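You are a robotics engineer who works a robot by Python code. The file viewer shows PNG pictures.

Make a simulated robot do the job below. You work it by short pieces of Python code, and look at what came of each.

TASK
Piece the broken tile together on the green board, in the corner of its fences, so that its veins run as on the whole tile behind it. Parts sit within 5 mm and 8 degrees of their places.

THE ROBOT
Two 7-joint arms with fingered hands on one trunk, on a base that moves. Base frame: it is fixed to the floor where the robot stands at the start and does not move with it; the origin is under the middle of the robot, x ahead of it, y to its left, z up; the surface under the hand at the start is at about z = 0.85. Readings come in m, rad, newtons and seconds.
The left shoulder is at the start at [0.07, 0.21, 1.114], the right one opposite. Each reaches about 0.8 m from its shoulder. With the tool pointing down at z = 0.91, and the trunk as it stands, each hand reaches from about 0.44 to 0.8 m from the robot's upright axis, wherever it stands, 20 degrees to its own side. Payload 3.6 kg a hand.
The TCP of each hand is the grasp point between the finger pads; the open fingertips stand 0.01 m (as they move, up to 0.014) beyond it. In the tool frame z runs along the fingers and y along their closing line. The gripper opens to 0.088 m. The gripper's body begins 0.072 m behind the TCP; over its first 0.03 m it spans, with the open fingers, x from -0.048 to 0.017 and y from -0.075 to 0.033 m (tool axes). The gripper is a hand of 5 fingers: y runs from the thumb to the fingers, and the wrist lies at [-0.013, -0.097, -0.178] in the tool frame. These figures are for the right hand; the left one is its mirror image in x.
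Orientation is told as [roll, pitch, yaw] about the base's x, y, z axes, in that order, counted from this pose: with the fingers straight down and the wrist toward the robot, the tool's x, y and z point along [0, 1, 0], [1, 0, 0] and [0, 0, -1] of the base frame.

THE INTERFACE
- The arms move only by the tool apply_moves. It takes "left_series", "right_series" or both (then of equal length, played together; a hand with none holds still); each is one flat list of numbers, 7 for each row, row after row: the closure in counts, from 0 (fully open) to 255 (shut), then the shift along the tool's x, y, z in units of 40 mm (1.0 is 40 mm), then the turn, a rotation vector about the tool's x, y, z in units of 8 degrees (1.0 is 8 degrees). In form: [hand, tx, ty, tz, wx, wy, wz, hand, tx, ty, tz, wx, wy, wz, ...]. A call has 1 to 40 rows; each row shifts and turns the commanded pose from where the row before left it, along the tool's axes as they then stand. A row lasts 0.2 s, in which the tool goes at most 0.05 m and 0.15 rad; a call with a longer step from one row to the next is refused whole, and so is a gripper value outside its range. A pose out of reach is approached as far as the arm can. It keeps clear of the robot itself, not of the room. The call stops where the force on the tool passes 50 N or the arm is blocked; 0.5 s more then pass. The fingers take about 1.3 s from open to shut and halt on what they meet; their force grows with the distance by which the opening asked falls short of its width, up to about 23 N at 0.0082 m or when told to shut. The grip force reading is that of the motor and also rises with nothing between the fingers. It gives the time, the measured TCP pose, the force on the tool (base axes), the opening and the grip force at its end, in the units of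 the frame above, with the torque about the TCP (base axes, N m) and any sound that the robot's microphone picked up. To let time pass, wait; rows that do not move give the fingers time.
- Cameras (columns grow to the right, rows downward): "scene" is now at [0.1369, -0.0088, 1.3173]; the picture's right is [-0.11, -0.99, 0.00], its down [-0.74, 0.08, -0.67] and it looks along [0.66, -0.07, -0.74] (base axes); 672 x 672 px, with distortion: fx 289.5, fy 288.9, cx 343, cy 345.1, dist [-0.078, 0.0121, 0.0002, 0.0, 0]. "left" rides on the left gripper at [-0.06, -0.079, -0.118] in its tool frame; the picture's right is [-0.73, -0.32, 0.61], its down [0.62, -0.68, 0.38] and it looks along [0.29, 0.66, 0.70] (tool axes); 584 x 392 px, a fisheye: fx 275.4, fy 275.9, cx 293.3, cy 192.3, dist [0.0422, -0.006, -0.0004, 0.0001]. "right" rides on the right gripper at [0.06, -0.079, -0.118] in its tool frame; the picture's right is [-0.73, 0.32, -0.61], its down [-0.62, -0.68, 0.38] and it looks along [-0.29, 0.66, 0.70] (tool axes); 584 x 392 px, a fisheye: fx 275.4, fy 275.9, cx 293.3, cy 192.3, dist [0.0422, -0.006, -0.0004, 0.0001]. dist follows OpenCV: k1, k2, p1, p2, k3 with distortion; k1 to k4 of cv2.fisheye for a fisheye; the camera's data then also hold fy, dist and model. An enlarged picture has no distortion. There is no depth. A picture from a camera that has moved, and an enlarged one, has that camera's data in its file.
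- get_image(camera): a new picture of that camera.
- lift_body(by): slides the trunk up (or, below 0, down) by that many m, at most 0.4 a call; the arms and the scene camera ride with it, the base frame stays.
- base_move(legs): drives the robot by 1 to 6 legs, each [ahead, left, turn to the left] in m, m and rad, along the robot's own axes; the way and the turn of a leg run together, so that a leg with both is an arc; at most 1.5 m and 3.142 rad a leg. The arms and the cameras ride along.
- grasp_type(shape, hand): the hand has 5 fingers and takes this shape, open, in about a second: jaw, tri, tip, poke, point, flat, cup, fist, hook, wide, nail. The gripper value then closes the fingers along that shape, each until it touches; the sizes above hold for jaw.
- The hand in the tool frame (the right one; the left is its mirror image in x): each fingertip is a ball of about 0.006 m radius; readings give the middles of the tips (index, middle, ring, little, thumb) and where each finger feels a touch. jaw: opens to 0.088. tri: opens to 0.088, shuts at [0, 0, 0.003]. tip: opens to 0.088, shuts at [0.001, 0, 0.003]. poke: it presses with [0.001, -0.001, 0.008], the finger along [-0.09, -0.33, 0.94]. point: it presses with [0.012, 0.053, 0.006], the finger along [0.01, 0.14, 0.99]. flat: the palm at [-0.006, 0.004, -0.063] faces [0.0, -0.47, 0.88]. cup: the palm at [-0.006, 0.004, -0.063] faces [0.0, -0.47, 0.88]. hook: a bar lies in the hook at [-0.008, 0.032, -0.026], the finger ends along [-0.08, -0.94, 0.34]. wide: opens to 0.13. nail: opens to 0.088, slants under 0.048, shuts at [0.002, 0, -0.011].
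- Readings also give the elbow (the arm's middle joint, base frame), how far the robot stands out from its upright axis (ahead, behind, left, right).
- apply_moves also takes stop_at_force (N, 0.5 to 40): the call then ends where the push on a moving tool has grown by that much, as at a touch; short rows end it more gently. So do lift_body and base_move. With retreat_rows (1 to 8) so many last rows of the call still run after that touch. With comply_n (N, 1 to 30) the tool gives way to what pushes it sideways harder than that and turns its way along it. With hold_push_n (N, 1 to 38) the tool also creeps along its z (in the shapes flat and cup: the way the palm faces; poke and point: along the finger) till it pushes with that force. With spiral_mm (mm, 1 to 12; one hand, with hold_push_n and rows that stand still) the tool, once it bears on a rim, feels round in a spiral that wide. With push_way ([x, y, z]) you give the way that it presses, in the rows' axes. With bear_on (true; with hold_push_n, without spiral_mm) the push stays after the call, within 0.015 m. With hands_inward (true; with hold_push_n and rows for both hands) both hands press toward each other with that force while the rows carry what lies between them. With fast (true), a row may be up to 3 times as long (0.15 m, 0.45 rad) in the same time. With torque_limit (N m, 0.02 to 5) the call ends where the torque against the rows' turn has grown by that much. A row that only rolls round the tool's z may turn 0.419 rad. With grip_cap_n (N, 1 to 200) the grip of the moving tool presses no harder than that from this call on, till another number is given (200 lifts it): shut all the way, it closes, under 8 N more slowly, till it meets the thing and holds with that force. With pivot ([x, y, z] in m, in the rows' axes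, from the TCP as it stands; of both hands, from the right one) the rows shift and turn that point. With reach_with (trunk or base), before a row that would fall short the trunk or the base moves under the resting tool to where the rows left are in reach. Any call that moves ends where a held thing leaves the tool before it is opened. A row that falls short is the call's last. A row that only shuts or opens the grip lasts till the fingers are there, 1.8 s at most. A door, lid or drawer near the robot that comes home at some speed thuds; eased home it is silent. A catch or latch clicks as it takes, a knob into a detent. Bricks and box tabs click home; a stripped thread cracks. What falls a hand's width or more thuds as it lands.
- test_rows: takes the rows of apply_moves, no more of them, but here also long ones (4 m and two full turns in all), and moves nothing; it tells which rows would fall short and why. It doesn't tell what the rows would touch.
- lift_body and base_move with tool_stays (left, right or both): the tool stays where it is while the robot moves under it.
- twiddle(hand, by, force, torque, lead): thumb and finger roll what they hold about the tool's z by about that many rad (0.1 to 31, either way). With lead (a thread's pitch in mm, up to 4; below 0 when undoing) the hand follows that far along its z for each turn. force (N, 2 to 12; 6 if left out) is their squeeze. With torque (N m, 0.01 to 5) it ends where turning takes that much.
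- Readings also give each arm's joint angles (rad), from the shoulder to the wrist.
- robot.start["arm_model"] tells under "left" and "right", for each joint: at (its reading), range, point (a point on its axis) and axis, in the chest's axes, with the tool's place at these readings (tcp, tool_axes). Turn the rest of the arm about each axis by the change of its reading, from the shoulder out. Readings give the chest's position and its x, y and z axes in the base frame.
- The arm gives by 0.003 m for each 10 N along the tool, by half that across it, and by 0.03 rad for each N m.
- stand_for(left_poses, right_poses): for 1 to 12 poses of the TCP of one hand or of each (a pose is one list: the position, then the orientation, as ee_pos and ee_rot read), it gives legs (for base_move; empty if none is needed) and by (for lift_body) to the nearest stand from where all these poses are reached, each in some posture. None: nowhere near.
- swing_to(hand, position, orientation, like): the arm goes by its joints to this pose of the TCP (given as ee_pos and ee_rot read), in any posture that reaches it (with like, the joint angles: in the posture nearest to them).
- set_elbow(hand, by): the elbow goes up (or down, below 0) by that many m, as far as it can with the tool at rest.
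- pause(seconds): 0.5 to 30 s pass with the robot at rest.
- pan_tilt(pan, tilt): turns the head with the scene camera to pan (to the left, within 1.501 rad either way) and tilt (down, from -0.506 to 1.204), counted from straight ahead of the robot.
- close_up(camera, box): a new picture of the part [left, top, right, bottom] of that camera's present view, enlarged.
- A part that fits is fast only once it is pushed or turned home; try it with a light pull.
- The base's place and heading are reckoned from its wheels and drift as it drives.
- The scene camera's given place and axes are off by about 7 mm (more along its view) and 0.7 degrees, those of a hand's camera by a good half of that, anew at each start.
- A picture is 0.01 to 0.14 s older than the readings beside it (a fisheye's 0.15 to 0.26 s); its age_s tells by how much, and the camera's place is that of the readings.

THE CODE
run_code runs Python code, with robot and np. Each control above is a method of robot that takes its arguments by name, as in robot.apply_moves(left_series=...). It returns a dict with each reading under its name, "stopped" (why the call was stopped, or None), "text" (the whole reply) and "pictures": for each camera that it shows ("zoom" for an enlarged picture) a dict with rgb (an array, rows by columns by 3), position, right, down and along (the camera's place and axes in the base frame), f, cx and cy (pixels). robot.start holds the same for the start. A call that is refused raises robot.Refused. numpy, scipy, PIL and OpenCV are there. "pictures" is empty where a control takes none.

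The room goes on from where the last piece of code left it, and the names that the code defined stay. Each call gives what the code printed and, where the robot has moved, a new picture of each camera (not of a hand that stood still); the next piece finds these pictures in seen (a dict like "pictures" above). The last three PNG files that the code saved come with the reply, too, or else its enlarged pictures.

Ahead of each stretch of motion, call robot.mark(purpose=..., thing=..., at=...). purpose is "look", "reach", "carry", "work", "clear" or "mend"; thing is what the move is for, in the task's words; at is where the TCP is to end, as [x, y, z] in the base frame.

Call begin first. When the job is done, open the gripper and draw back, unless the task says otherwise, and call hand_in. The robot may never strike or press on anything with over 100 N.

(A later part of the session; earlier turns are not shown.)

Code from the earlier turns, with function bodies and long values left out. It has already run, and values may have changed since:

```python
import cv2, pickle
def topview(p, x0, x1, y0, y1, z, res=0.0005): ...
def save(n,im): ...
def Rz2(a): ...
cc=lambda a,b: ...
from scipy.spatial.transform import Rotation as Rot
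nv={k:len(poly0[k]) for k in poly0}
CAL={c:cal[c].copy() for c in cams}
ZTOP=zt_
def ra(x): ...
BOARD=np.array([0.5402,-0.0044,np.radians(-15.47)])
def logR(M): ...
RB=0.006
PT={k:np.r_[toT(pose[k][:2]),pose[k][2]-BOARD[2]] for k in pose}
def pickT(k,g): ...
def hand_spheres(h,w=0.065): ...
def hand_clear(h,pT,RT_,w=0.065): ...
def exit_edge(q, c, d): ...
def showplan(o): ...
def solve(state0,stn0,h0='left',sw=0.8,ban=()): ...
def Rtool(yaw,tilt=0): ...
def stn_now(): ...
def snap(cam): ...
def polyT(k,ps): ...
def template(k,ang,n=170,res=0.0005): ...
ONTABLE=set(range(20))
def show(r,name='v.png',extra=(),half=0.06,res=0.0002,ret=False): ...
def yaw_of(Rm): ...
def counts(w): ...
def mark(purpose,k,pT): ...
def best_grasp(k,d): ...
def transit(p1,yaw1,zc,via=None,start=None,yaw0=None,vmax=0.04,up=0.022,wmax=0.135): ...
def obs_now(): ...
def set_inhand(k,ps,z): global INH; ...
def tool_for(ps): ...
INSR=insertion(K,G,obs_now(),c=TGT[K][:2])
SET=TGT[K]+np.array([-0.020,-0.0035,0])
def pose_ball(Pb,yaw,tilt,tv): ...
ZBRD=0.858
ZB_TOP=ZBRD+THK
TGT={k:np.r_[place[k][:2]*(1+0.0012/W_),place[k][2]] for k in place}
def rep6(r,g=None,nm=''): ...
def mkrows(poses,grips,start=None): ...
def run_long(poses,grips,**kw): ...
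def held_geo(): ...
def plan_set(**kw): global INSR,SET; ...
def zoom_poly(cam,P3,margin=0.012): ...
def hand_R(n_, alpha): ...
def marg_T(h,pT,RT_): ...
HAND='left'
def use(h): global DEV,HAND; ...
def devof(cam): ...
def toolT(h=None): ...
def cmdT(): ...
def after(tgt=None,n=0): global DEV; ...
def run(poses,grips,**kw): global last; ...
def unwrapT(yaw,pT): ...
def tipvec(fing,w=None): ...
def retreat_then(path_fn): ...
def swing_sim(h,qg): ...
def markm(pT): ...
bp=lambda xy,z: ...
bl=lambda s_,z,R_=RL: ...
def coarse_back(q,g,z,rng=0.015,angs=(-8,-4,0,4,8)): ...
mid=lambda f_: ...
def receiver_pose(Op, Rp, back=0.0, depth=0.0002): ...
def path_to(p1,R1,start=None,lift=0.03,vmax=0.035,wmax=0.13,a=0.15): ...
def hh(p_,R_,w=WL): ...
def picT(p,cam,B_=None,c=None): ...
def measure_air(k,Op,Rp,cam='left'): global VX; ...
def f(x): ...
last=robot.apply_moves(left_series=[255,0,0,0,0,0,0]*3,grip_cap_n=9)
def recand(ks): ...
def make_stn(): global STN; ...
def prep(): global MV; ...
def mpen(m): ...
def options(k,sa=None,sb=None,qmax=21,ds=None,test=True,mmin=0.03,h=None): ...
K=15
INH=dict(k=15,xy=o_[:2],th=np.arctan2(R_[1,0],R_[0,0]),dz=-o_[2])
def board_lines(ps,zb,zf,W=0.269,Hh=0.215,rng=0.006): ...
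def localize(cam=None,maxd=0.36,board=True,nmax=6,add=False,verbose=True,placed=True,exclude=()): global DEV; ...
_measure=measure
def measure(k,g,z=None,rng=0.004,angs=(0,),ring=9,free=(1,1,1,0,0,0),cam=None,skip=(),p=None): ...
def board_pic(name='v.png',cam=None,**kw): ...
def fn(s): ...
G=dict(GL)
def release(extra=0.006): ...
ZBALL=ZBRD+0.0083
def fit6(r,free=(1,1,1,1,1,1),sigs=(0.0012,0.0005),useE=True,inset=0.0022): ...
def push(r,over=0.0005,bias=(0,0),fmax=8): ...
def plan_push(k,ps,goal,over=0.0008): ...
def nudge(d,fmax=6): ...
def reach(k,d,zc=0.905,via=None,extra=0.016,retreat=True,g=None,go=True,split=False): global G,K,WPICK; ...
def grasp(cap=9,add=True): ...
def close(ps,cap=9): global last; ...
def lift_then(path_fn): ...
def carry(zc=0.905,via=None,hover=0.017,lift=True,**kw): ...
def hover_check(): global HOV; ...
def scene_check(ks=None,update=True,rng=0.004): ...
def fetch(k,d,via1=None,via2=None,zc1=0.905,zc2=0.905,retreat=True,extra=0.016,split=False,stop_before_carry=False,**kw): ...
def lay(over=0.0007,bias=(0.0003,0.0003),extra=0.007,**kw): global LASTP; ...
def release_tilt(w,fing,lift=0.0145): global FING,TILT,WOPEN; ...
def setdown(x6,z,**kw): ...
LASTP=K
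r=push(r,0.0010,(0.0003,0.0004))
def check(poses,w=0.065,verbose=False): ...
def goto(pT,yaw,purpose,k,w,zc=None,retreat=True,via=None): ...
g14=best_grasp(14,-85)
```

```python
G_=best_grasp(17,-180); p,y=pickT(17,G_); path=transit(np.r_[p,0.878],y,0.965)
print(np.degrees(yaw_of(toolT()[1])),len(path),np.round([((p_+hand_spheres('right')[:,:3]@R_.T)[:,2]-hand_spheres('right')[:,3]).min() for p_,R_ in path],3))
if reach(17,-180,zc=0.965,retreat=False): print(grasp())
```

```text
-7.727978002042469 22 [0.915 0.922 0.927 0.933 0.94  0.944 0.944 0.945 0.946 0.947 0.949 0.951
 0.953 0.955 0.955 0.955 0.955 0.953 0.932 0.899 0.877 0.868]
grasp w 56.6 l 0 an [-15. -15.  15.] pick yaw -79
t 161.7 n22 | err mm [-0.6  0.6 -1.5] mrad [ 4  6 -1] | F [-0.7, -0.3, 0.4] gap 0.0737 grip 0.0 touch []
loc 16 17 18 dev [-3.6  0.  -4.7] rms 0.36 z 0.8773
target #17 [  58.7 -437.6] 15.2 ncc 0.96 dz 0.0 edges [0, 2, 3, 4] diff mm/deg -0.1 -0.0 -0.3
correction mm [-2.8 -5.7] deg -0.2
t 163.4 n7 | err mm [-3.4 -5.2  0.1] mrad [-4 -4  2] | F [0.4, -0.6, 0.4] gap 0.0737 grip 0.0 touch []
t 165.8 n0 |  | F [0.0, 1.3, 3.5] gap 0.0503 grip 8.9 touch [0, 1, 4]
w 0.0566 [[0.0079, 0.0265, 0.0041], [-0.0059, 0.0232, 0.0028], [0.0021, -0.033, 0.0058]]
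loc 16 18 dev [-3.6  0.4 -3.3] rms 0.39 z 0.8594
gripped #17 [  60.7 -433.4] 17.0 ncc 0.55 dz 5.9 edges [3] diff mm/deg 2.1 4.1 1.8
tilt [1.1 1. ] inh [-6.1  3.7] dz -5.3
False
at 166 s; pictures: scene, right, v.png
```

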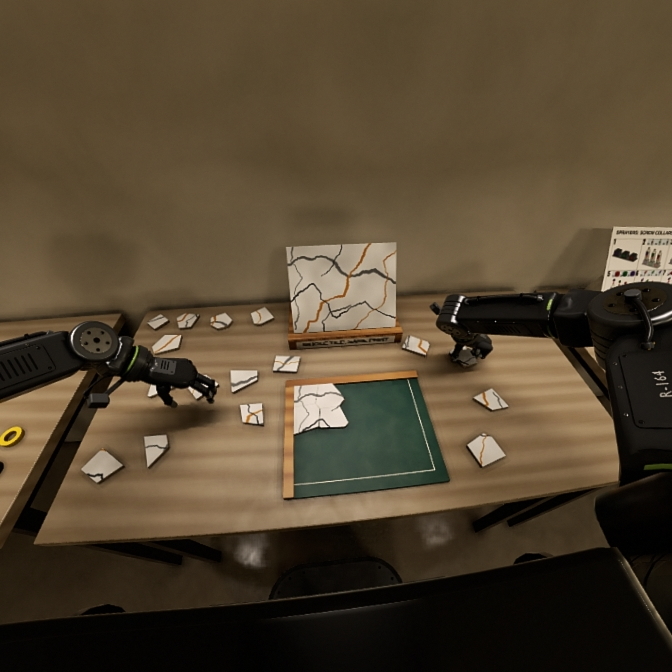

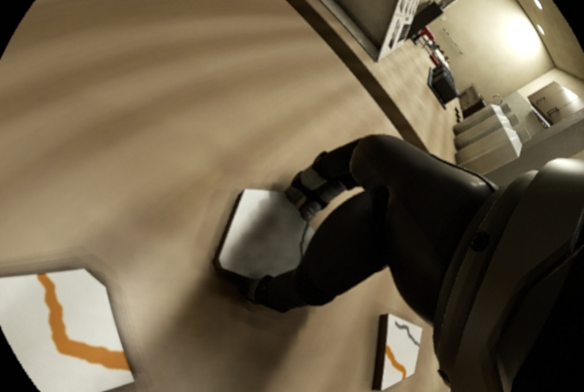

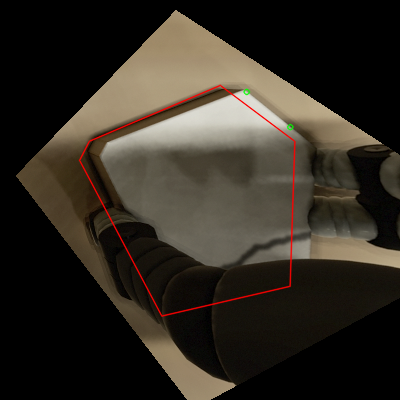

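```python
CAL['right'][:3]+=[-0.002,0.0001,-0.002]
def coarse_edge(p,k,g,z,rng,angs=(0,)):
    res=0.0004; n=220; Hh=n*res/2+rng; tv,e=topview(p,g[0]-Hh,g[0]+Hh,g[1]-Hh,g[1]+Hh,z,res); f=tv.astype(np.float32)
    Lg=cv2.GaussianBlur(np.log(f[...,2]+6),(0,0),1.2); gx=cv2.Sobel(Lg,cv2.CV_32F,1,0)/8; gy=cv2.Sobel(Lg,cv2.CV_32F,0,1)/8; m=np.hypot(gx,gy); s=np.minimum(m,0.1)/(m+1e-6)*(e>4)/0.1
    gx=(gx*s).astype(np.float32); gy=(gy*s).astype(np.float32); best=(-9,g)
    for a in angs:
        im,mk=template(k,g[2]+np.radians(a),n,res); b=im[...,2].astype(np.float32); b=np.where(cv2.erode(mk,np.ones((3,3),np.uint8))>0,b,np.where(mk>0,1,0.3)*np.percentile(b[mk>0],70)).astype(np.float32)
        T_=cv2.GaussianBlur(np.log(b+6),(0,0),1.2); tx=cv2.Sobel(T_,cv2.CV_32F,1,0)/8; ty=cv2.Sobel(T_,cv2.CV_32F,0,1)/8; mm=np.hypot(tx,ty); ss=np.minimum(mm,0.1)/(mm+1e-6)*(mm>0.03); tx*=ss; ty*=ss
        r=(cc(gx,tx)+cc(gy,ty))/np.hypot(tx,ty).sum(); i,j=np.unravel_index(r.argmax(),r.shape)
        if r.max()>best[0]: best=(r.max(),g+np.array([rng-i*res,rng-j*res,np.radians(a)]))
    return best[1],best[0]
def measure(k,g,z=None,rng=0.004,angs=(0,),ring=9,free=(1,1,1,0,0,0),cam=None,skip=(),p=None):
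    cam=cam or HAND; z=ZB_TOP if z is None else z
    p=zoom_poly(cam,np.c_[polyT(k,g),np.full(nv[k],z)],rng+0.005) if p is None else p
    if p is None: return None
    g1,sc=coarse_edge(picT(p,cam),k,g,z,rng+0.0008,angs); r=_measure(k,g1,z,0,(0,),ring,free,cam,skip,p); r['sc']=sc
    if r['ncc']<0.9 and ring==0:
        r2=_measure(k,g,z,rng,angs,ring,free,cam,skip,p)
        if r2['ncc']>r['ncc']: r=r2
    r['np']=sum(v[1] for v in r['E'].values())
    if r['ncc']<0.9 and len(r['E'])>=3 and r['np']>70: r['ncc0']=r['ncc']; r['ncc']=0.905   # the edges alone fix it
    return r
localize(); g=np.array([0.0587,-0.4376,np.radians(15.2)])
r=measure(K,g,ZTOP,0.007,angs=(-6,-3,0,3,6),free=(1,1,1,1,1,1)); rep6(r,g,'gripped'); print(r['sc'],r['np'],r.get('ncc0'),np.degrees(r['x6'][4:]))
set_inhand(K,r['pose'],ZTOP+r['x6'][3]); print(INH,last['right_fingertips']); show(r,res=.0003)
```

```text
loc 16 18 dev [-1.6  0.2 -1.3] rms 0.39 z 0.8593
gripped #17 [  60.1 -438. ] 14.7 ncc 0.91 dz 1.7 edges [0, 2, 3, 4] diff mm/deg 1.4 -0.4 -0.5
0.37341863 92 0.5642630199502301 [-0.72571078  1.70962244]
{'k': 17, 'xy': array([-0.00387206,  0.00414703]), 'th': np.float64(1.6281360029392071), 'dz': np.float64(-0.0011598636304731569)} [[0.0069, 0.031, 0.0043], [-0.0067, 0.0269, 0.0031], [-0.0219, -0.0067, -0.0522], [-0.0304, -0.0067, -0.0573], [-0.0006, -0.034, 0.0029]]
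at 166 s; pictures: v.png
```

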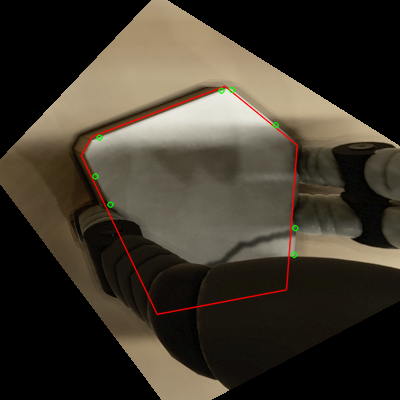

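```python
if carry(0.91):
    ok=hover_check(); print(ok,last['right_touch'],last['right_joint angles']); board_pic(polys=obs_now())
```

```text
set-down 19 mm towards -148 deg, 8 off normal, fingers pushes
t 174.4 n39 | err mm [ 0.2 -0.9 -2.5] mrad [-7  1 -7] | F [0.0, -0.5, -1.1] gap 0.0488 grip 9.4 touch [0, 1, 4]
loc p6 p5 wr wb dev [ 0.4  2.1 -0. ] rms 0.10 z 0.8820
held #17 [-155.1  -40.9] -86.6 ncc 0.97 dz -1.5 edges [0, 3, 4] diff mm/deg -1.5 -0.2 -0.2
tilt [ 0.7 -1. ]
True [[0.008, 0.0276, 0.0029], [-0.006, 0.0228, 0.0032], None, None, [0.002, -0.0287, 0.0031]] [1.538, 0.112, -2.002, 1.489, 2.222, -1.335, -1.977]
at 174 s; pictures: scene, right, v.png
```

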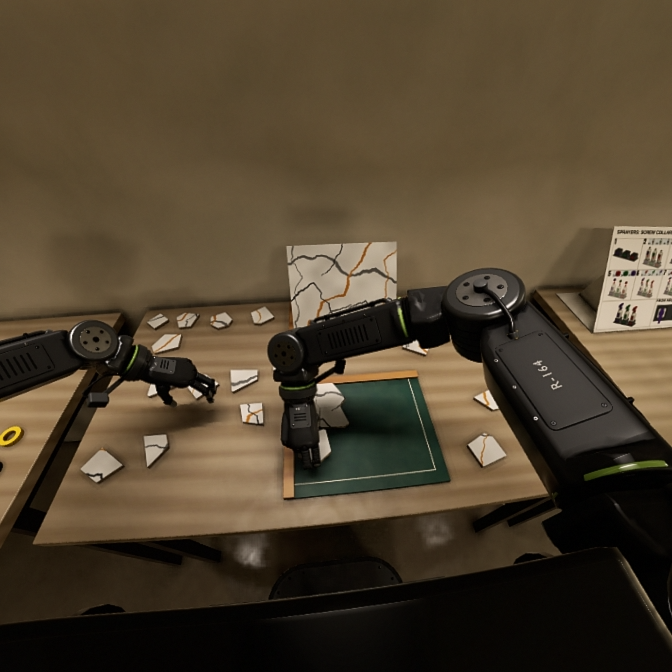

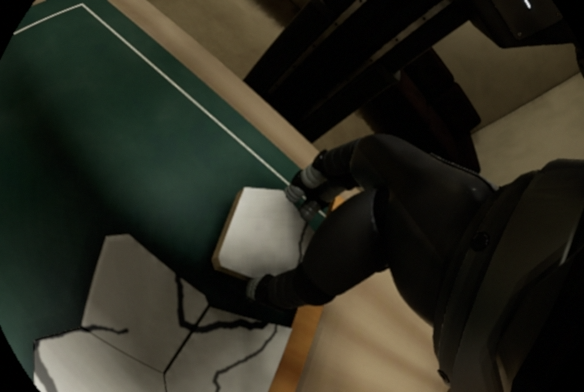

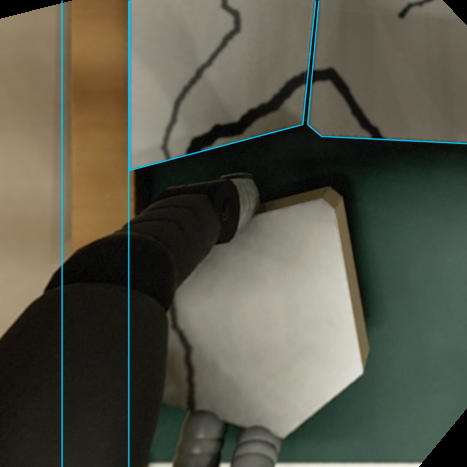

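```python
set_inhand(K,HOV[0][:3],HOV[1]); plan_set()
def push_feasible():
    q=polyT(K,SET); i=INSR['edge']; a,b=q[i],q[(i+1)%len(q)]; t=(b-a)/np.linalg.norm(b-a); nn=np.array([t[1],-t[0]]); fing=bool(INSR['fing'])
    w=G['w']+0.008; tv=tipvec(fing,w); tl=np.arcsin(0.0145/(w+0.012))*(1 if fing else -1); p,y=tool_for(SET); y=unwrapT(y,p); yy=y+(np.arctan2(nn[1],nn[0])-y+np.pi)%(2*np.pi)-np.pi if fing else y
    _,Pc,_,_=exit_edge(q,SET[:2],INSR['d']); B=Pc+nn*RB
    ps=[(np.r_[p,0.868],Rtool(y)),pose_ball(np.r_[B,ZBALL],y,tl,tv),pose_ball(np.r_[B,ZBALL],yy,tl,tv),pose_ball(np.r_[B-INSR['d']*(INSR['l']+.002),ZBALL],yy,tl,tv),pose_ball(np.r_[B-INSR['d']*(INSR['l']-.008),ZBALL+.025],yy,tl,tv)]
    print('push yaw %.0f (from %.0f)'%(np.degrees(yy),np.degrees(y))); return check(ps,verbose=True)
if push_feasible(): print(lay(bias=(0.0003,0.0008)))
else: save('v.png',np.zeros((8,8,3),np.uint8))
```

```text
set-down 20 mm towards -148 deg, 8 off normal, fingers pushes
push yaw 220 (from 181)
check n=5 clear 184 mm reach ok
set-down 20 mm towards -148 deg, 8 off normal, fingers pushes
correction [-0.9 -1.3] z 0.8678
t 177.1 n9 | err mm [-0.3 -0.1  1.6] mrad [ 0 -6  3] | F [-0.9, -0.1, 1.0] gap 0.0488 grip 9.1 touch [0, 1, 4]
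loc p6 p5 wr wb dev [0.2 1.3 0. ] rms 0.07 z 0.8673
t 179.4 n5 | err mm [-1.1 -2.6 -0.7] mrad [ 3  5 -2] | F [-0.6, 0.7, -0.6] gap 0.0659 grip 0.0 touch []
loc p6 p15 p5 wr wb dev [-1.1  1.8  0.6] rms 1.42 z 0.8747
released #17 [-155.6  -42.1] 274.1 ncc 0.96 dz 0.0 edges [0, 2, 3, 4] diff mm/deg 0.3 -0.0 0.1
dz 0.3  ball z 7.2  other tip clear 15.0
push 20.5 mm, 6 deg off normal, corner 9.1 mm, gap -8.3, side shift 24.0, yaw change 39.2
t 182.8 n14 | err mm [-1.6 -1.1  2.2] mrad [-3 -5  2] | F [-2.1, 0.8, 0.2] gap 0.0660 grip 0.0 touch [0, 1]
loc p5 p11 p15 p6 top wb dev [-0.4  2.3  0.3] rms 0.20 z 0.8772
pushed #17 [-139.   -32.9] 275.3 ncc 0.91 dz 0.0 edges [0, 2, 3, 4] diff mm/deg -0.0 -1.5 1.3
tip gap [-1.8 -1.4] ball z [9.3 8.6]
neighbours vs record: 5:(0.0 -0.1 0.1) 6:(-0.1 -0.1 0.1)
True
at 183 s; pictures: scene, right, v.png
```

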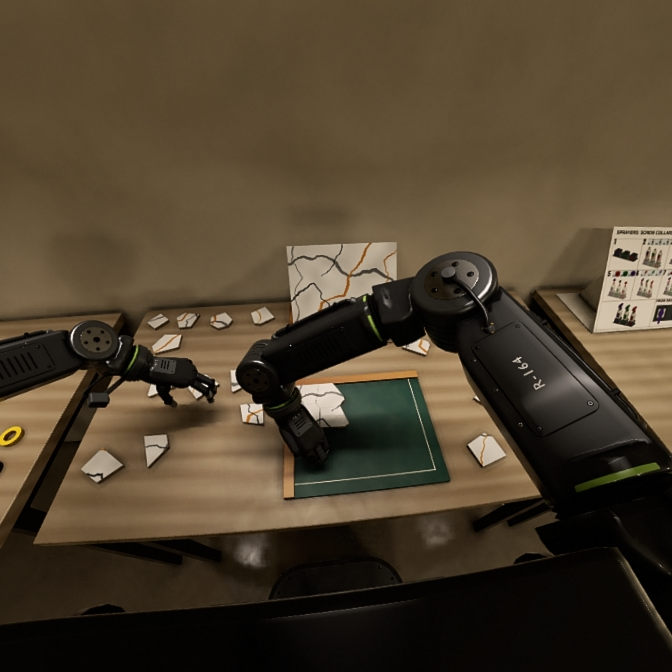

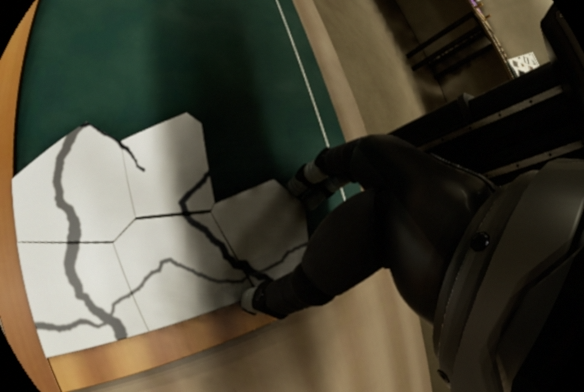

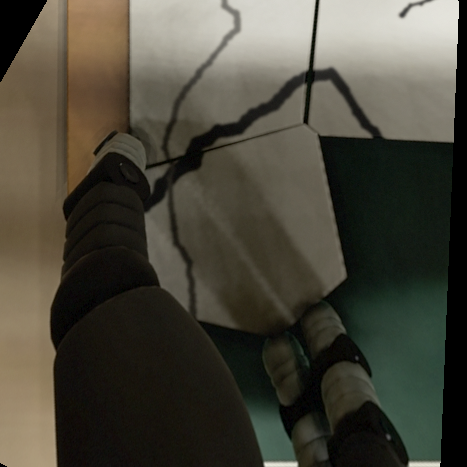

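```python
import inspect
for k in sorted(ONTABLE): print(k,'table',np.round(PT[k][:2],3),round(np.degrees(PT[k][2])),'tgt',np.round(TGT[k][:2],3),round(np.degrees(TGT[k][2])))
print(stn_now(),BOARD)
from PIL import Image
im=robot.get_image(camera='scene')['pictures']['scene']['rgb']
Image.fromarray(im).resize((1008,1008)).save('sc.png')
board_pic()
```

```text
0 table [0.268 0.406] 15 tgt [-0.193 -0.245] 327
1 table [0.265 0.318] 15 tgt [-0.184 -0.075] 13
2 table [0.252 0.216] 15 tgt [-0.074 -0.13 ] 177
3 table [0.261 0.099] 15 tgt [-0.142 -0.242] 343
4 table [0.175 0.349] 16 tgt [-0.032 -0.18 ] 20
7 table [0.044 0.321] 15 tgt [-0.131 -0.183] 267
8 table [0.025 0.221] 15 tgt [-0.026 -0.241] 156
9 table [0.039 0.125] 15 tgt [-0.081 -0.193] 186
10 table [0.076 0.021] 15 tgt [-0.082 -0.244] 113
12 table [-0.155  0.388] 15 tgt [-0.191 -0.131] 229
13 table [-0.122  0.287] 15 tgt [-0.02  -0.126] 262
14 table [-0.059  0.092] 15 tgt [-0.135 -0.084] 11
16 table [ 0.108 -0.322] 15 tgt [-0.134 -0.131] 142
18 table [-0.078 -0.453] 16 tgt [-0.192 -0.024] 176
19 table [-0.19 -0.39] 16 tgt [-0.188 -0.192] 0
[-0.5205674  -0.06245525  0.00311079  0.0945    ] [ 0.54696849 -0.00344251 -0.26611079]
at 183 s; pictures: sc.png, v.png
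```

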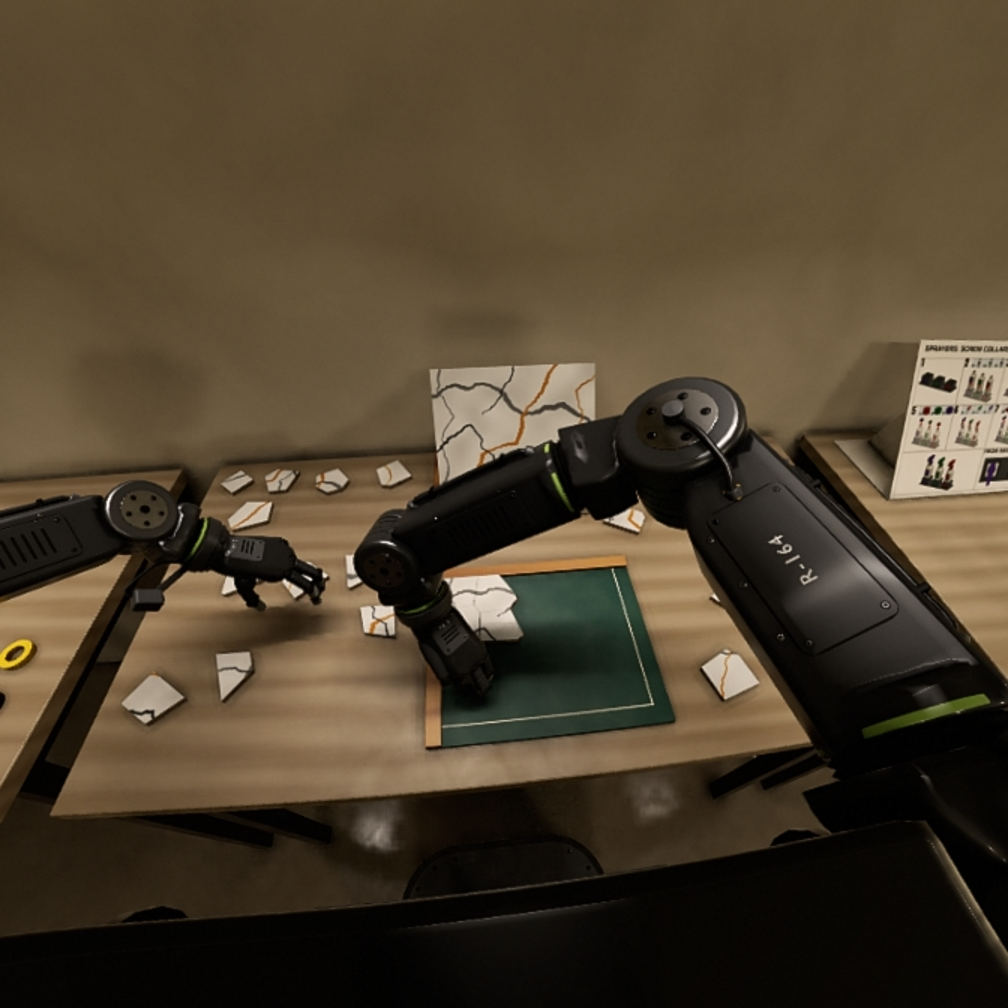

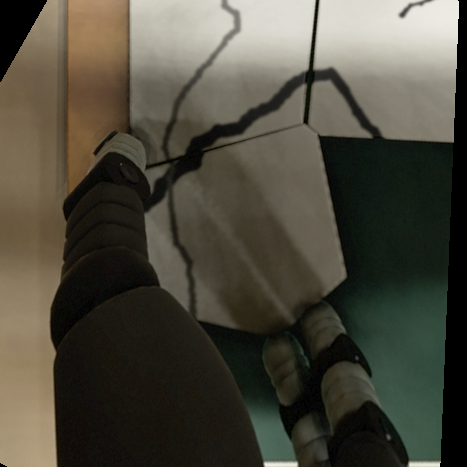

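```python
options(18,qmax=16)
print(reach(18,175,go=False))
board_pic(cam='scene')
```

```text
#18 r place -180 pick 19 q14 w49 m 0.57 0.28 clr 212 66 | ins l19 dir-170 an9 F | True 
#18 r place 165 pick 4 q15 w49 m 0.49 0.38 clr 215 59 | ins l19 dir-170 an9 F | True 
#18 r place 170 pick 9 q10 w48 m 0.51 0.34 clr 213 61 | ins l19 dir-170 an9 F | True 
#18 r place 175 pick 14 q9 w48 m 0.54 0.31 clr 212 64 | ins l19 dir-170 an9 F | True 
grasp w 48.8 l 0 an [  5.   5. -10.] pick yaw 15
False
at 183 s; pictures: scene, v.png
```

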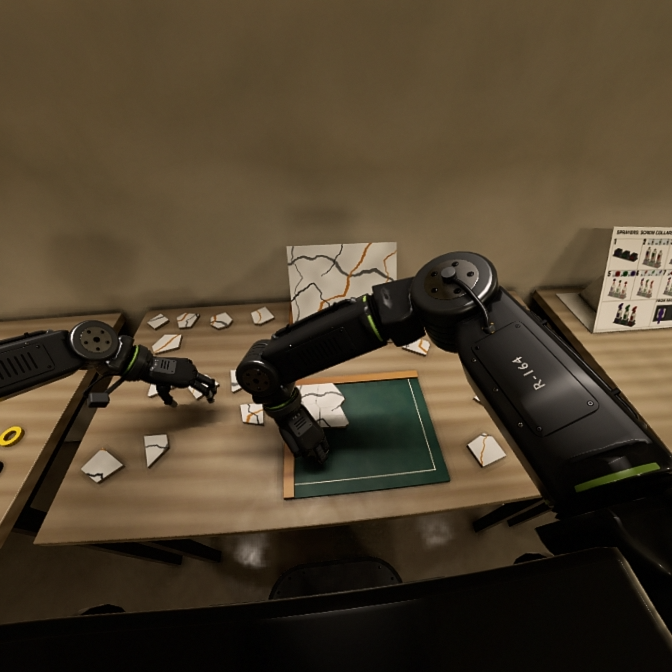

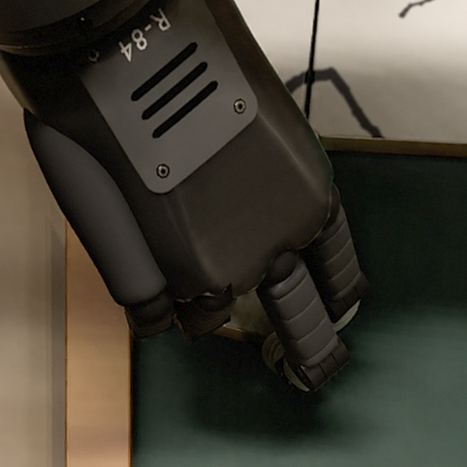

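```python
ok=fetch(18,175); print(ok)
if ok:
    set_inhand(K,HOV[0][:3],HOV[1]); plan_set(); print(push_feasible())
```

```text
grasp w 48.8 l 0 an [  5.   5. -10.] pick yaw 15
t 191.0 n35 | err mm [-2.2 -2.3 -1.1] mrad [ 2 -3  4] | F [-0.1, 0.3, -0.3] gap 0.0646 grip 0.1 touch []
loc 18 16 top wr dev [ 0.5 -3.   1.8] rms 0.24 z 0.8772
target #18 [ -77.7 -452.7] 15.5 ncc 1.00 dz 0.0 edges [0, 1, 2, 3] diff mm/deg 0.0 0.0 -0.0
correction mm [-0.9  0.5] deg -0.2
t 192.7 n7 | err mm [-2.8 -1.   2.5] mrad [-1  6 -3] | F [0.5, 0.2, 0.1] gap 0.0646 grip 0.0 touch []
t 195.1 n0 |  | F [-0.8, 0.0, 2.9] gap 0.0430 grip 10.0 touch [0, 1, 4]
w 0.0488 [[0.0073, 0.0217, 0.003], [-0.0076, 0.024, 0.0041], [-0.0006, -0.0262, 0.0041]]
loc 19 16 top wr dev [-0.6 -2.2  1.8] rms 0.46 z 0.8593
gripped #18 [ -77.1 -454.1] 16.7 ncc 1.00 dz -2.3 edges [0, 2, 3] diff mm/deg 0.6 -1.4 1.2
tilt [0.6 1. ] inh [ 0.8 -1.6] dz 2.9
scene: 17:(0.3 -0.7 -0.2) | not seen: []
set-down 21 mm towards -172 deg, 7 off normal, fingers pushes
t 201.7 n26 | err mm [-1.5 -1.4 -1.2] mrad [ 3 -5  0] | F [0.2, 0.0, -0.6] gap 0.0427 grip 9.3 touch [0, 1, 4]
loc p17 wb dev [ 1.1  1.6 -0.2] rms 0.13 z 0.8856
held #18 [-213.   -26.3] 176.5 ncc 0.99 dz -2.3 edges [] diff mm/deg -0.2 0.5 1.0
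tilt [ 4.8 -8.3]
False
at 202 s; pictures: scene, right, v.png
```

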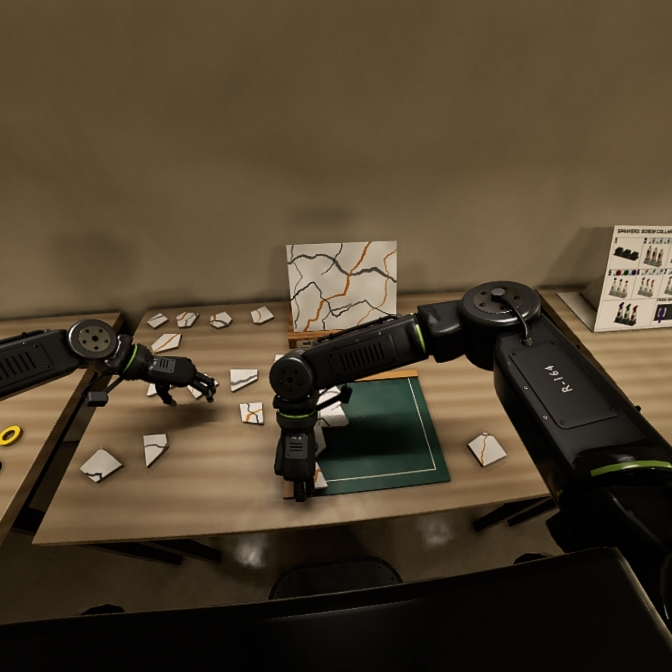

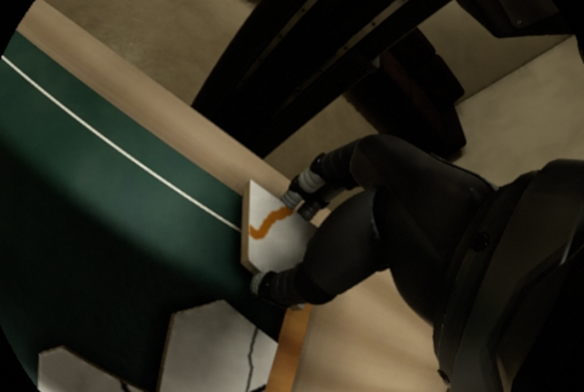

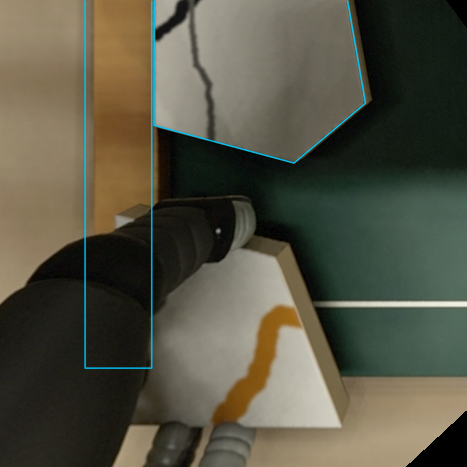

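```python
P,Rm=toolT(); y=yaw_of(Rm); g=np.r_[P[:2]+Rz2(y)@INH['xy'],y+INH['th']]
print(P,g,INH)
for fr_ in ((1,1,1,0,0,0),(1,1,1,1,0,0),(1,1,1,1,1,1)):
    r=measure(K,g,P[2]-INH['dz'],0.004,free=fr_); rep6(r,g,'held'); print(np.round(r['x6'][3]*1000,1),np.round(np.degrees(r['x6'][4:]),1))
show(r,res=0.0002)
print(last['right_touch'],last['right_fingertips'])
```

```text
[-0.21213621 -0.02851801  0.88560025] [-0.2127251  -0.02683399  3.06303088] {'k': 18, 'xy': array([ 0.00077423, -0.00160725]), 'th': np.float64(0.033944927058429386), 'dz': np.float64(0.002880759152247503)}
held #18 [-212.9  -26.5] 175.6 ncc 0.95 dz 0.0 edges [0, 2, 3] diff mm/deg -0.2 0.4 0.1
0.0 [0. 0.]
held #18 [-213.6  -25.9] 175.6 ncc 0.96 dz -1.3 edges [0, 2, 3] diff mm/deg -0.9 0.9 0.1
-1.3 [0. 0.]
held #18 [-212.8  -26.4] 176.5 ncc 0.99 dz -2.2 edges [] diff mm/deg -0.1 0.4 1.0
-2.2 [ 3.7 -8.8]
[[0.0074, 0.0222, 0.0026], [-0.0079, 0.0243, 0.003], None, None, [-0.0008, -0.0256, 0.0018]] [[0.0068, 0.0258, 0.0028], [-0.0076, 0.0265, 0.0032], [-0.0202, -0.0039, -0.0555], [-0.0315, -0.0045, -0.0588], [0.0, -0.0304, 0.0019]]
at 202 s; pictures: v.png
```

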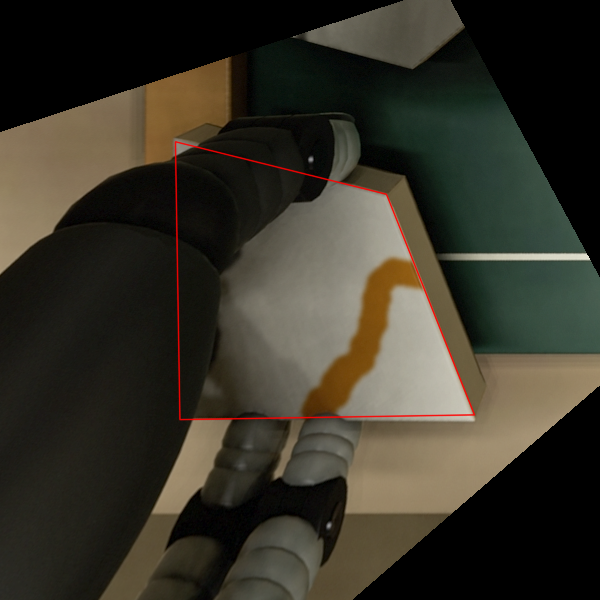

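```python
HOV=(np.r_[-0.2129,-0.0264,np.radians(176),0,0,0],P[2]-INH['dz']-0.001)
set_inhand(K,HOV[0][:3],HOV[1]); plan_set(); okp=push_feasible(); print(okp)
if okp: print(lay(over=0.0007,bias=(0.0003,0.0008)))
```

```text
set-down 21 mm towards -172 deg, 7 off normal, fingers pushes
push yaw 180 (from 173)
check n=5 clear 226 mm reach ok
True
set-down 21 mm towards -172 deg, 7 off normal, fingers pushes
correction [ 0.5 -0.8] z 0.8706
t 203.8 n9 | err mm [-0.8 -1.4  0.9] mrad [-7  4  7] | F [0.5, -0.4, 0.8] gap 0.0427 grip 8.7 touch [0, 1, 4]
loc p17 wb dev [ 1.2  0.8 -0.1] rms 0.11 z 0.8676
t 206.3 n5 | err mm [-0.2 -0.4  0.4] mrad [ 3 -4 -1] | F [-0.2, 0.0, 0.1] gap 0.0587 grip 0.0 touch []
loc p17 wb dev [-0.6  0.8  1.2] rms 0.29 z 0.8758
released #18 [-211.   -29.1] 176.4 ncc 1.00 dz 0.0 edges [2, 3] diff mm/deg 1.4 -1.9 0.9
dz -0.2  ball z 7.6  other tip clear 16.3
push 20.5 mm, -15 deg off normal, corner 28.4 mm, gap 5.1, side shift 10.7, yaw change 7.4
t 208.7 n10 | err mm [-1.5 -0.4  1.2] mrad [ 1  2 -6] | F [-0.4, -0.2, 0.0] gap 0.0588 grip 0.1 touch []
loc p6 p17 wr wb dev [-0.6  0.7  0.9] rms 0.23 z 0.8763
pushed #18 [-192.   -25.1] 176.3 ncc 1.00 dz 0.0 edges [2, 3] diff mm/deg -0.4 -0.6 0.7
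tip gap [-0.3 -0.4] ball z [8.6 8.1]
neighbours vs record: 17:(0.2 -0.2 0.4)
True
at 209 s; pictures: scene, right, v.png
```

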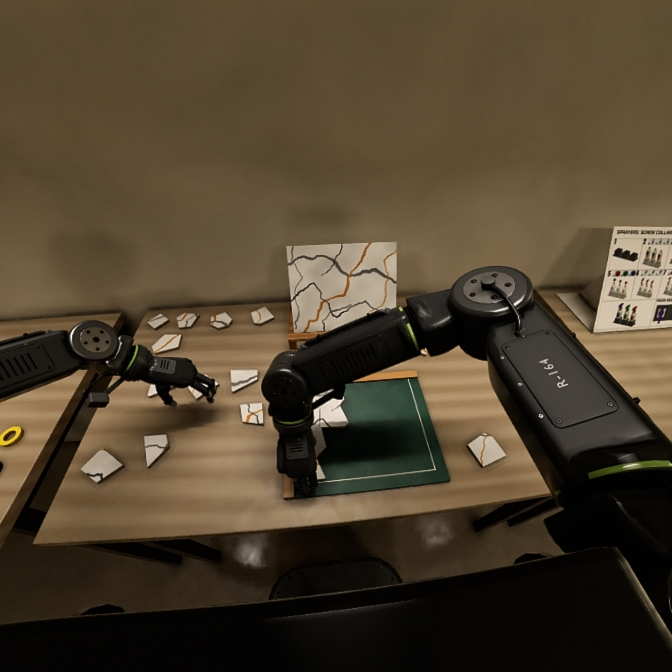

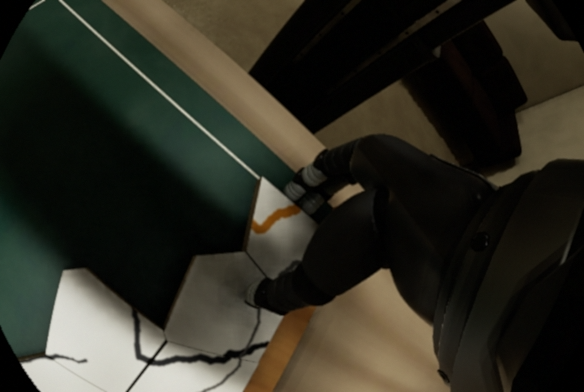

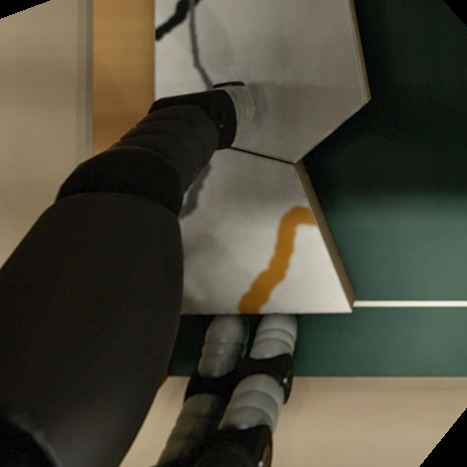

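```python
s0=make_stn(); prep(); plan=solve((2,2,1,1),s0,h0='right'); showplan(plan)
print(last['chest position'],last['right_elbow'] if 'right_elbow' in last else [k for k in last])
print(np.round(last['right_joint_angles'] if 'right_joint_angles' in last else 0,2))
```

```text
cost 16.291634
14 left place -85 pick -81 q5 (-0.521 -0.06 0 0.1)  m 0.66 0.52
13 left place -170 pick -56 q10 (-0.521 -0.06 0 0.1) -> (-0.525 0.02 -37 0.1) m 0.58 0.19
1 left place 55 pick 57 q18 (-0.525 0.02 -37 0.1)  m 0.18 0.09
4 left place 10 pick 5 q10 (-0.525 0.02 -37 0.1)  m 0.49 0.16
2 left place -175 pick 23 q5 (-0.525 0.02 -37 0.1)  m 0.49 0.26
16 left place 95 pick -32 q1 (-0.525 0.02 -37 0.1) -> (-0.525 0.02 -37 0.2) m 0.20 0.09
8 left place 0 pick -141 q3 (-0.525 0.02 -37 0.2)  m 0.22 0.25
9 left place -175 pick 15 q19 (-0.525 0.02 -37 0.2)  m 0.27 0.25
7 left place -95 pick 14 q11 (-0.525 0.02 -37 0.2)  m 0.42 0.65
12 left place -180 pick -33 q1 (-0.525 0.02 -37 0.2)  m 0.23 0.46
10 left place 0 pick -98 q3 (-0.525 0.02 -37 0.0)  m 0.43 0.21
19 left place -90 pick -75 q1 (-0.525 0.02 -37 0.0)  m 0.51 0.21
3 left place -95 pick -63 q9 (-0.525 0.02 -37 0.0)  m 0.19 0.50
0 left place 0 pick 49 q1 (-0.525 0.02 -37 0.0)  m 0.23 0.21
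[0.0313, 0.0729, 1.208] [0.3342, -0.244, 1.1925]
0
at 209 s; pictures: none, as the robot has not moved
```

```python
print(goto([-0.15,-0.48,1.0],np.radians(10),'clear',18,WOPEN,zc=0.99))
use('left'); snap('left'); DEV=np.zeros(6); localize(); scene_check(); options(14,qmax=12); board_pic(cam='scene',c=(-0.11,-0.13),half=0.15)
```

```text
t 216.3 n32 | err mm [-1.7 -2.7  1.7] mrad [-2 -4  4] | F [0.5, 0.1, 0.2] gap 0.0589 grip 0.1 touch []
True
loc 13 8 14 dev [-0.9  1.  -0.3] rms 0.41 z 0.9238
scene: 11:(0.3 -0.2 0.1) 5:(-0.1 -0.5 0.0) 15:(0.2 -0.5 0.7) 6:(-0.0 -1.9 0.6) 17:(0.2 -0.9 -0.1) 18:(0.2 -0.4 0.3) | not seen: []
#14 l place -90 pick -85 q10 w46 m 0.64 0.54 clr 151 57 | ins l21 dir-102 an15 F | True 
#14 l place -85 pick -80 q5 w45 m 0.65 0.51 clr 152 61 | ins l21 dir-102 an15 F | True 
#14 l place -80 pick -75 q6 w45 m 0.64 0.47 clr 152 64 | ins l21 dir-102 an15 F | True 
#14 l place -75 pick -70 q11 w46 m 0.62 0.45 clr 150 67 | ins l21 dir-102 an15 F | True
at 216 s; pictures: scene, right, v.png
```

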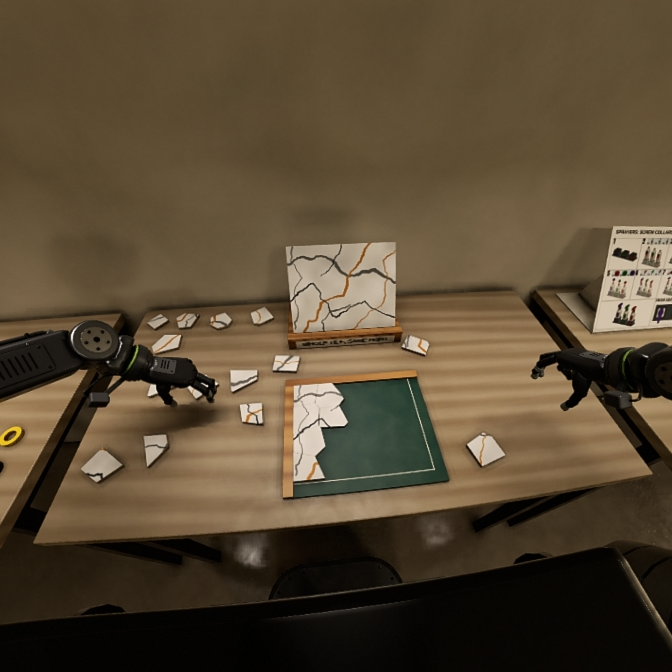

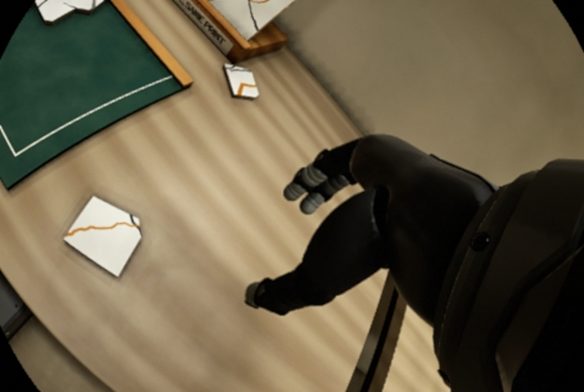

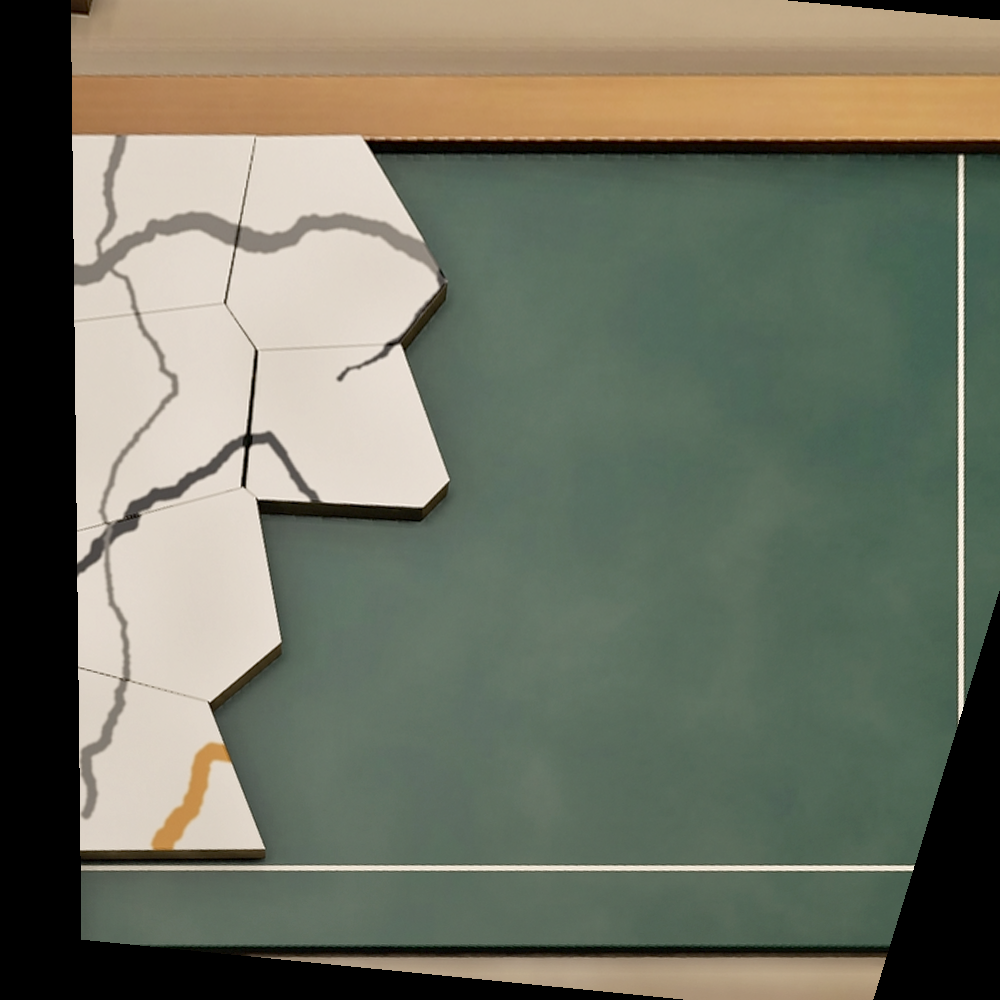

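```python
LASTP=18
ok=fetch(14,-85,retreat=False); print(ok)
if ok:
    set_inhand(K,HOV[0][:3],HOV[1]); plan_set(); print(push_feasible())
```

```text
grasp w 45.6 l 0 an [-2. -2.  5.] pick yaw -81
t 217.9 n6 | err mm [-0.2 -2.3  0.2] mrad [ 2 -1 -3] | F [0.1, 0.1, -1.2] gap 0.0603 grip 0.0 touch []
loc p17 p18 wb dev [-1.8  0.2 -1.3] rms 0.94 z 0.8802
target #14 [-60.9  90.1] 15.1 ncc 0.99 dz 0.0 edges [0, 1, 2, 3] diff mm/deg -1.9 -1.8 -0.3
correction mm [-2.6 -0.1] deg -0.2
t 220.0 n7 STOP stopped in row 7 (left hand): the force on the tool changed by as much| err mm [-0.4  0.7  1.6] mrad [1 2 4] | F [0.4, 0.3, -0.2] gap 0.0607 grip 0.1 touch []
t 222.1 n0 |  | F [0.2, 1.7, 4.0] gap 0.0407 grip 8.5 touch [0, 1, 4]
w 0.0456 [[-0.0072, 0.0213, 0.0038], [0.0075, 0.0227, 0.0043], [-0.0004, -0.0271, 0.0051]]
loc 9 p5 p17 p18 wb dev [-0.7 -0.9  0.2] rms 0.28 z 0.8599
gripped #14 [-60.9  94.1] 16.2 ncc 0.94 dz 3.0 edges [0] diff mm/deg -0.1 4.0 1.0
tilt [0.3 3.8] inh [-1.6  0.6] dz -1.7
scene: 18:(0.2 -0.4 0.3) 6:(-0.0 -1.8 0.6) 17:(0.2 -0.8 -0.1) | not seen: []
set-down 20 mm towards -102 deg, 16 off normal, fingers pushes
t 225.7 n12 | err mm [-1.9  0.1  1.5] mrad [ 0  1 -4] | F [0.2, 0.0, -0.5] gap 0.0405 grip 8.1 touch [0, 1, 4]
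loc p18 p6 p15 top wr wb dev [-0.8  1.8  1.2] rms 0.24 z 0.8855
held #14 [-139.2 -102.2] 11.2 ncc 0.92 dz 1.0 edges [0] diff mm/deg -0.3 0.5 0.0
tilt [0.  3.5]
True
set-down 19 mm towards -102 deg, 16 off normal, fingers pushes
push yaw -87 (from -86)
check n=5 clear 213 mm reach ok
True
at 226 s; pictures: scene, left, v.png
```

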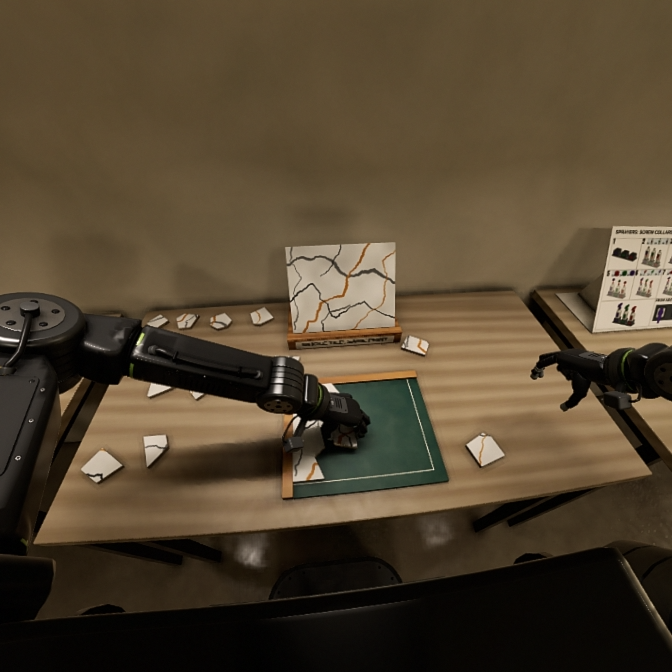

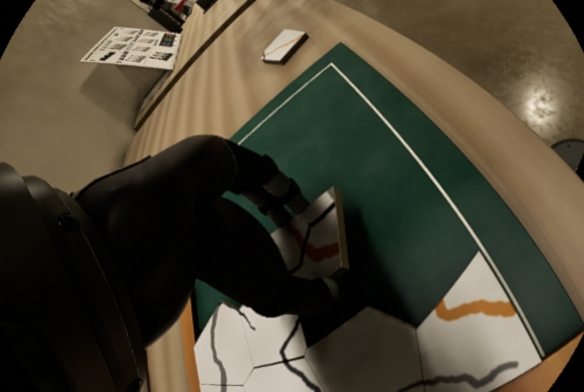

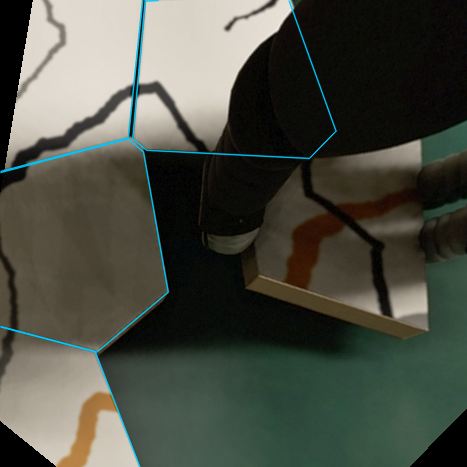

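```python
P,Rm=toolT(); g=HOV[0][:3].copy(); print(P,HOV)
snap('scene')
res={}
for cam in ('left','scene'):
    for z in (P[2]-0.002,P[2]+0.002):
        r=measure(K,g,z,0.005,cam=cam,ring=0); rep6(r,g,cam+' z%.4f'%z); res[cam,z]=r['pose']
show(r,res=0.0002)
```

```text
[-0.13937539 -0.10433387  0.885509  ] (array([-1.39178403e-01, -1.02237583e-01,  1.96304681e-01,  1.04464974e-03,
        2.35137838e-05,  6.16844597e-02]), np.float64(0.8882917138273927))
left z0.8835 #14 [-136.8 -105.2] 10.4 ncc 0.92 dz 0.0 edges [0, 1, 3] diff mm/deg 2.4 -2.9 -0.9
left z0.8875 #14 [-138.8 -102.8] 10.2 ncc 0.91 dz 0.0 edges [0, 1, 3] diff mm/deg 0.3 -0.5 -1.0
scene z0.8835 #14 [-136.5 -103.9] 9.8 ncc 0.89 dz 0.0 edges [0, 1, 3] diff mm/deg 2.7 -1.6 -1.5
scene z0.8875 #14 [-138.4 -103.7] 9.7 ncc 0.87 dz 0.0 edges [0, 1, 3] diff mm/deg 0.8 -1.5 -1.5
at 226 s; pictures: v.png
```

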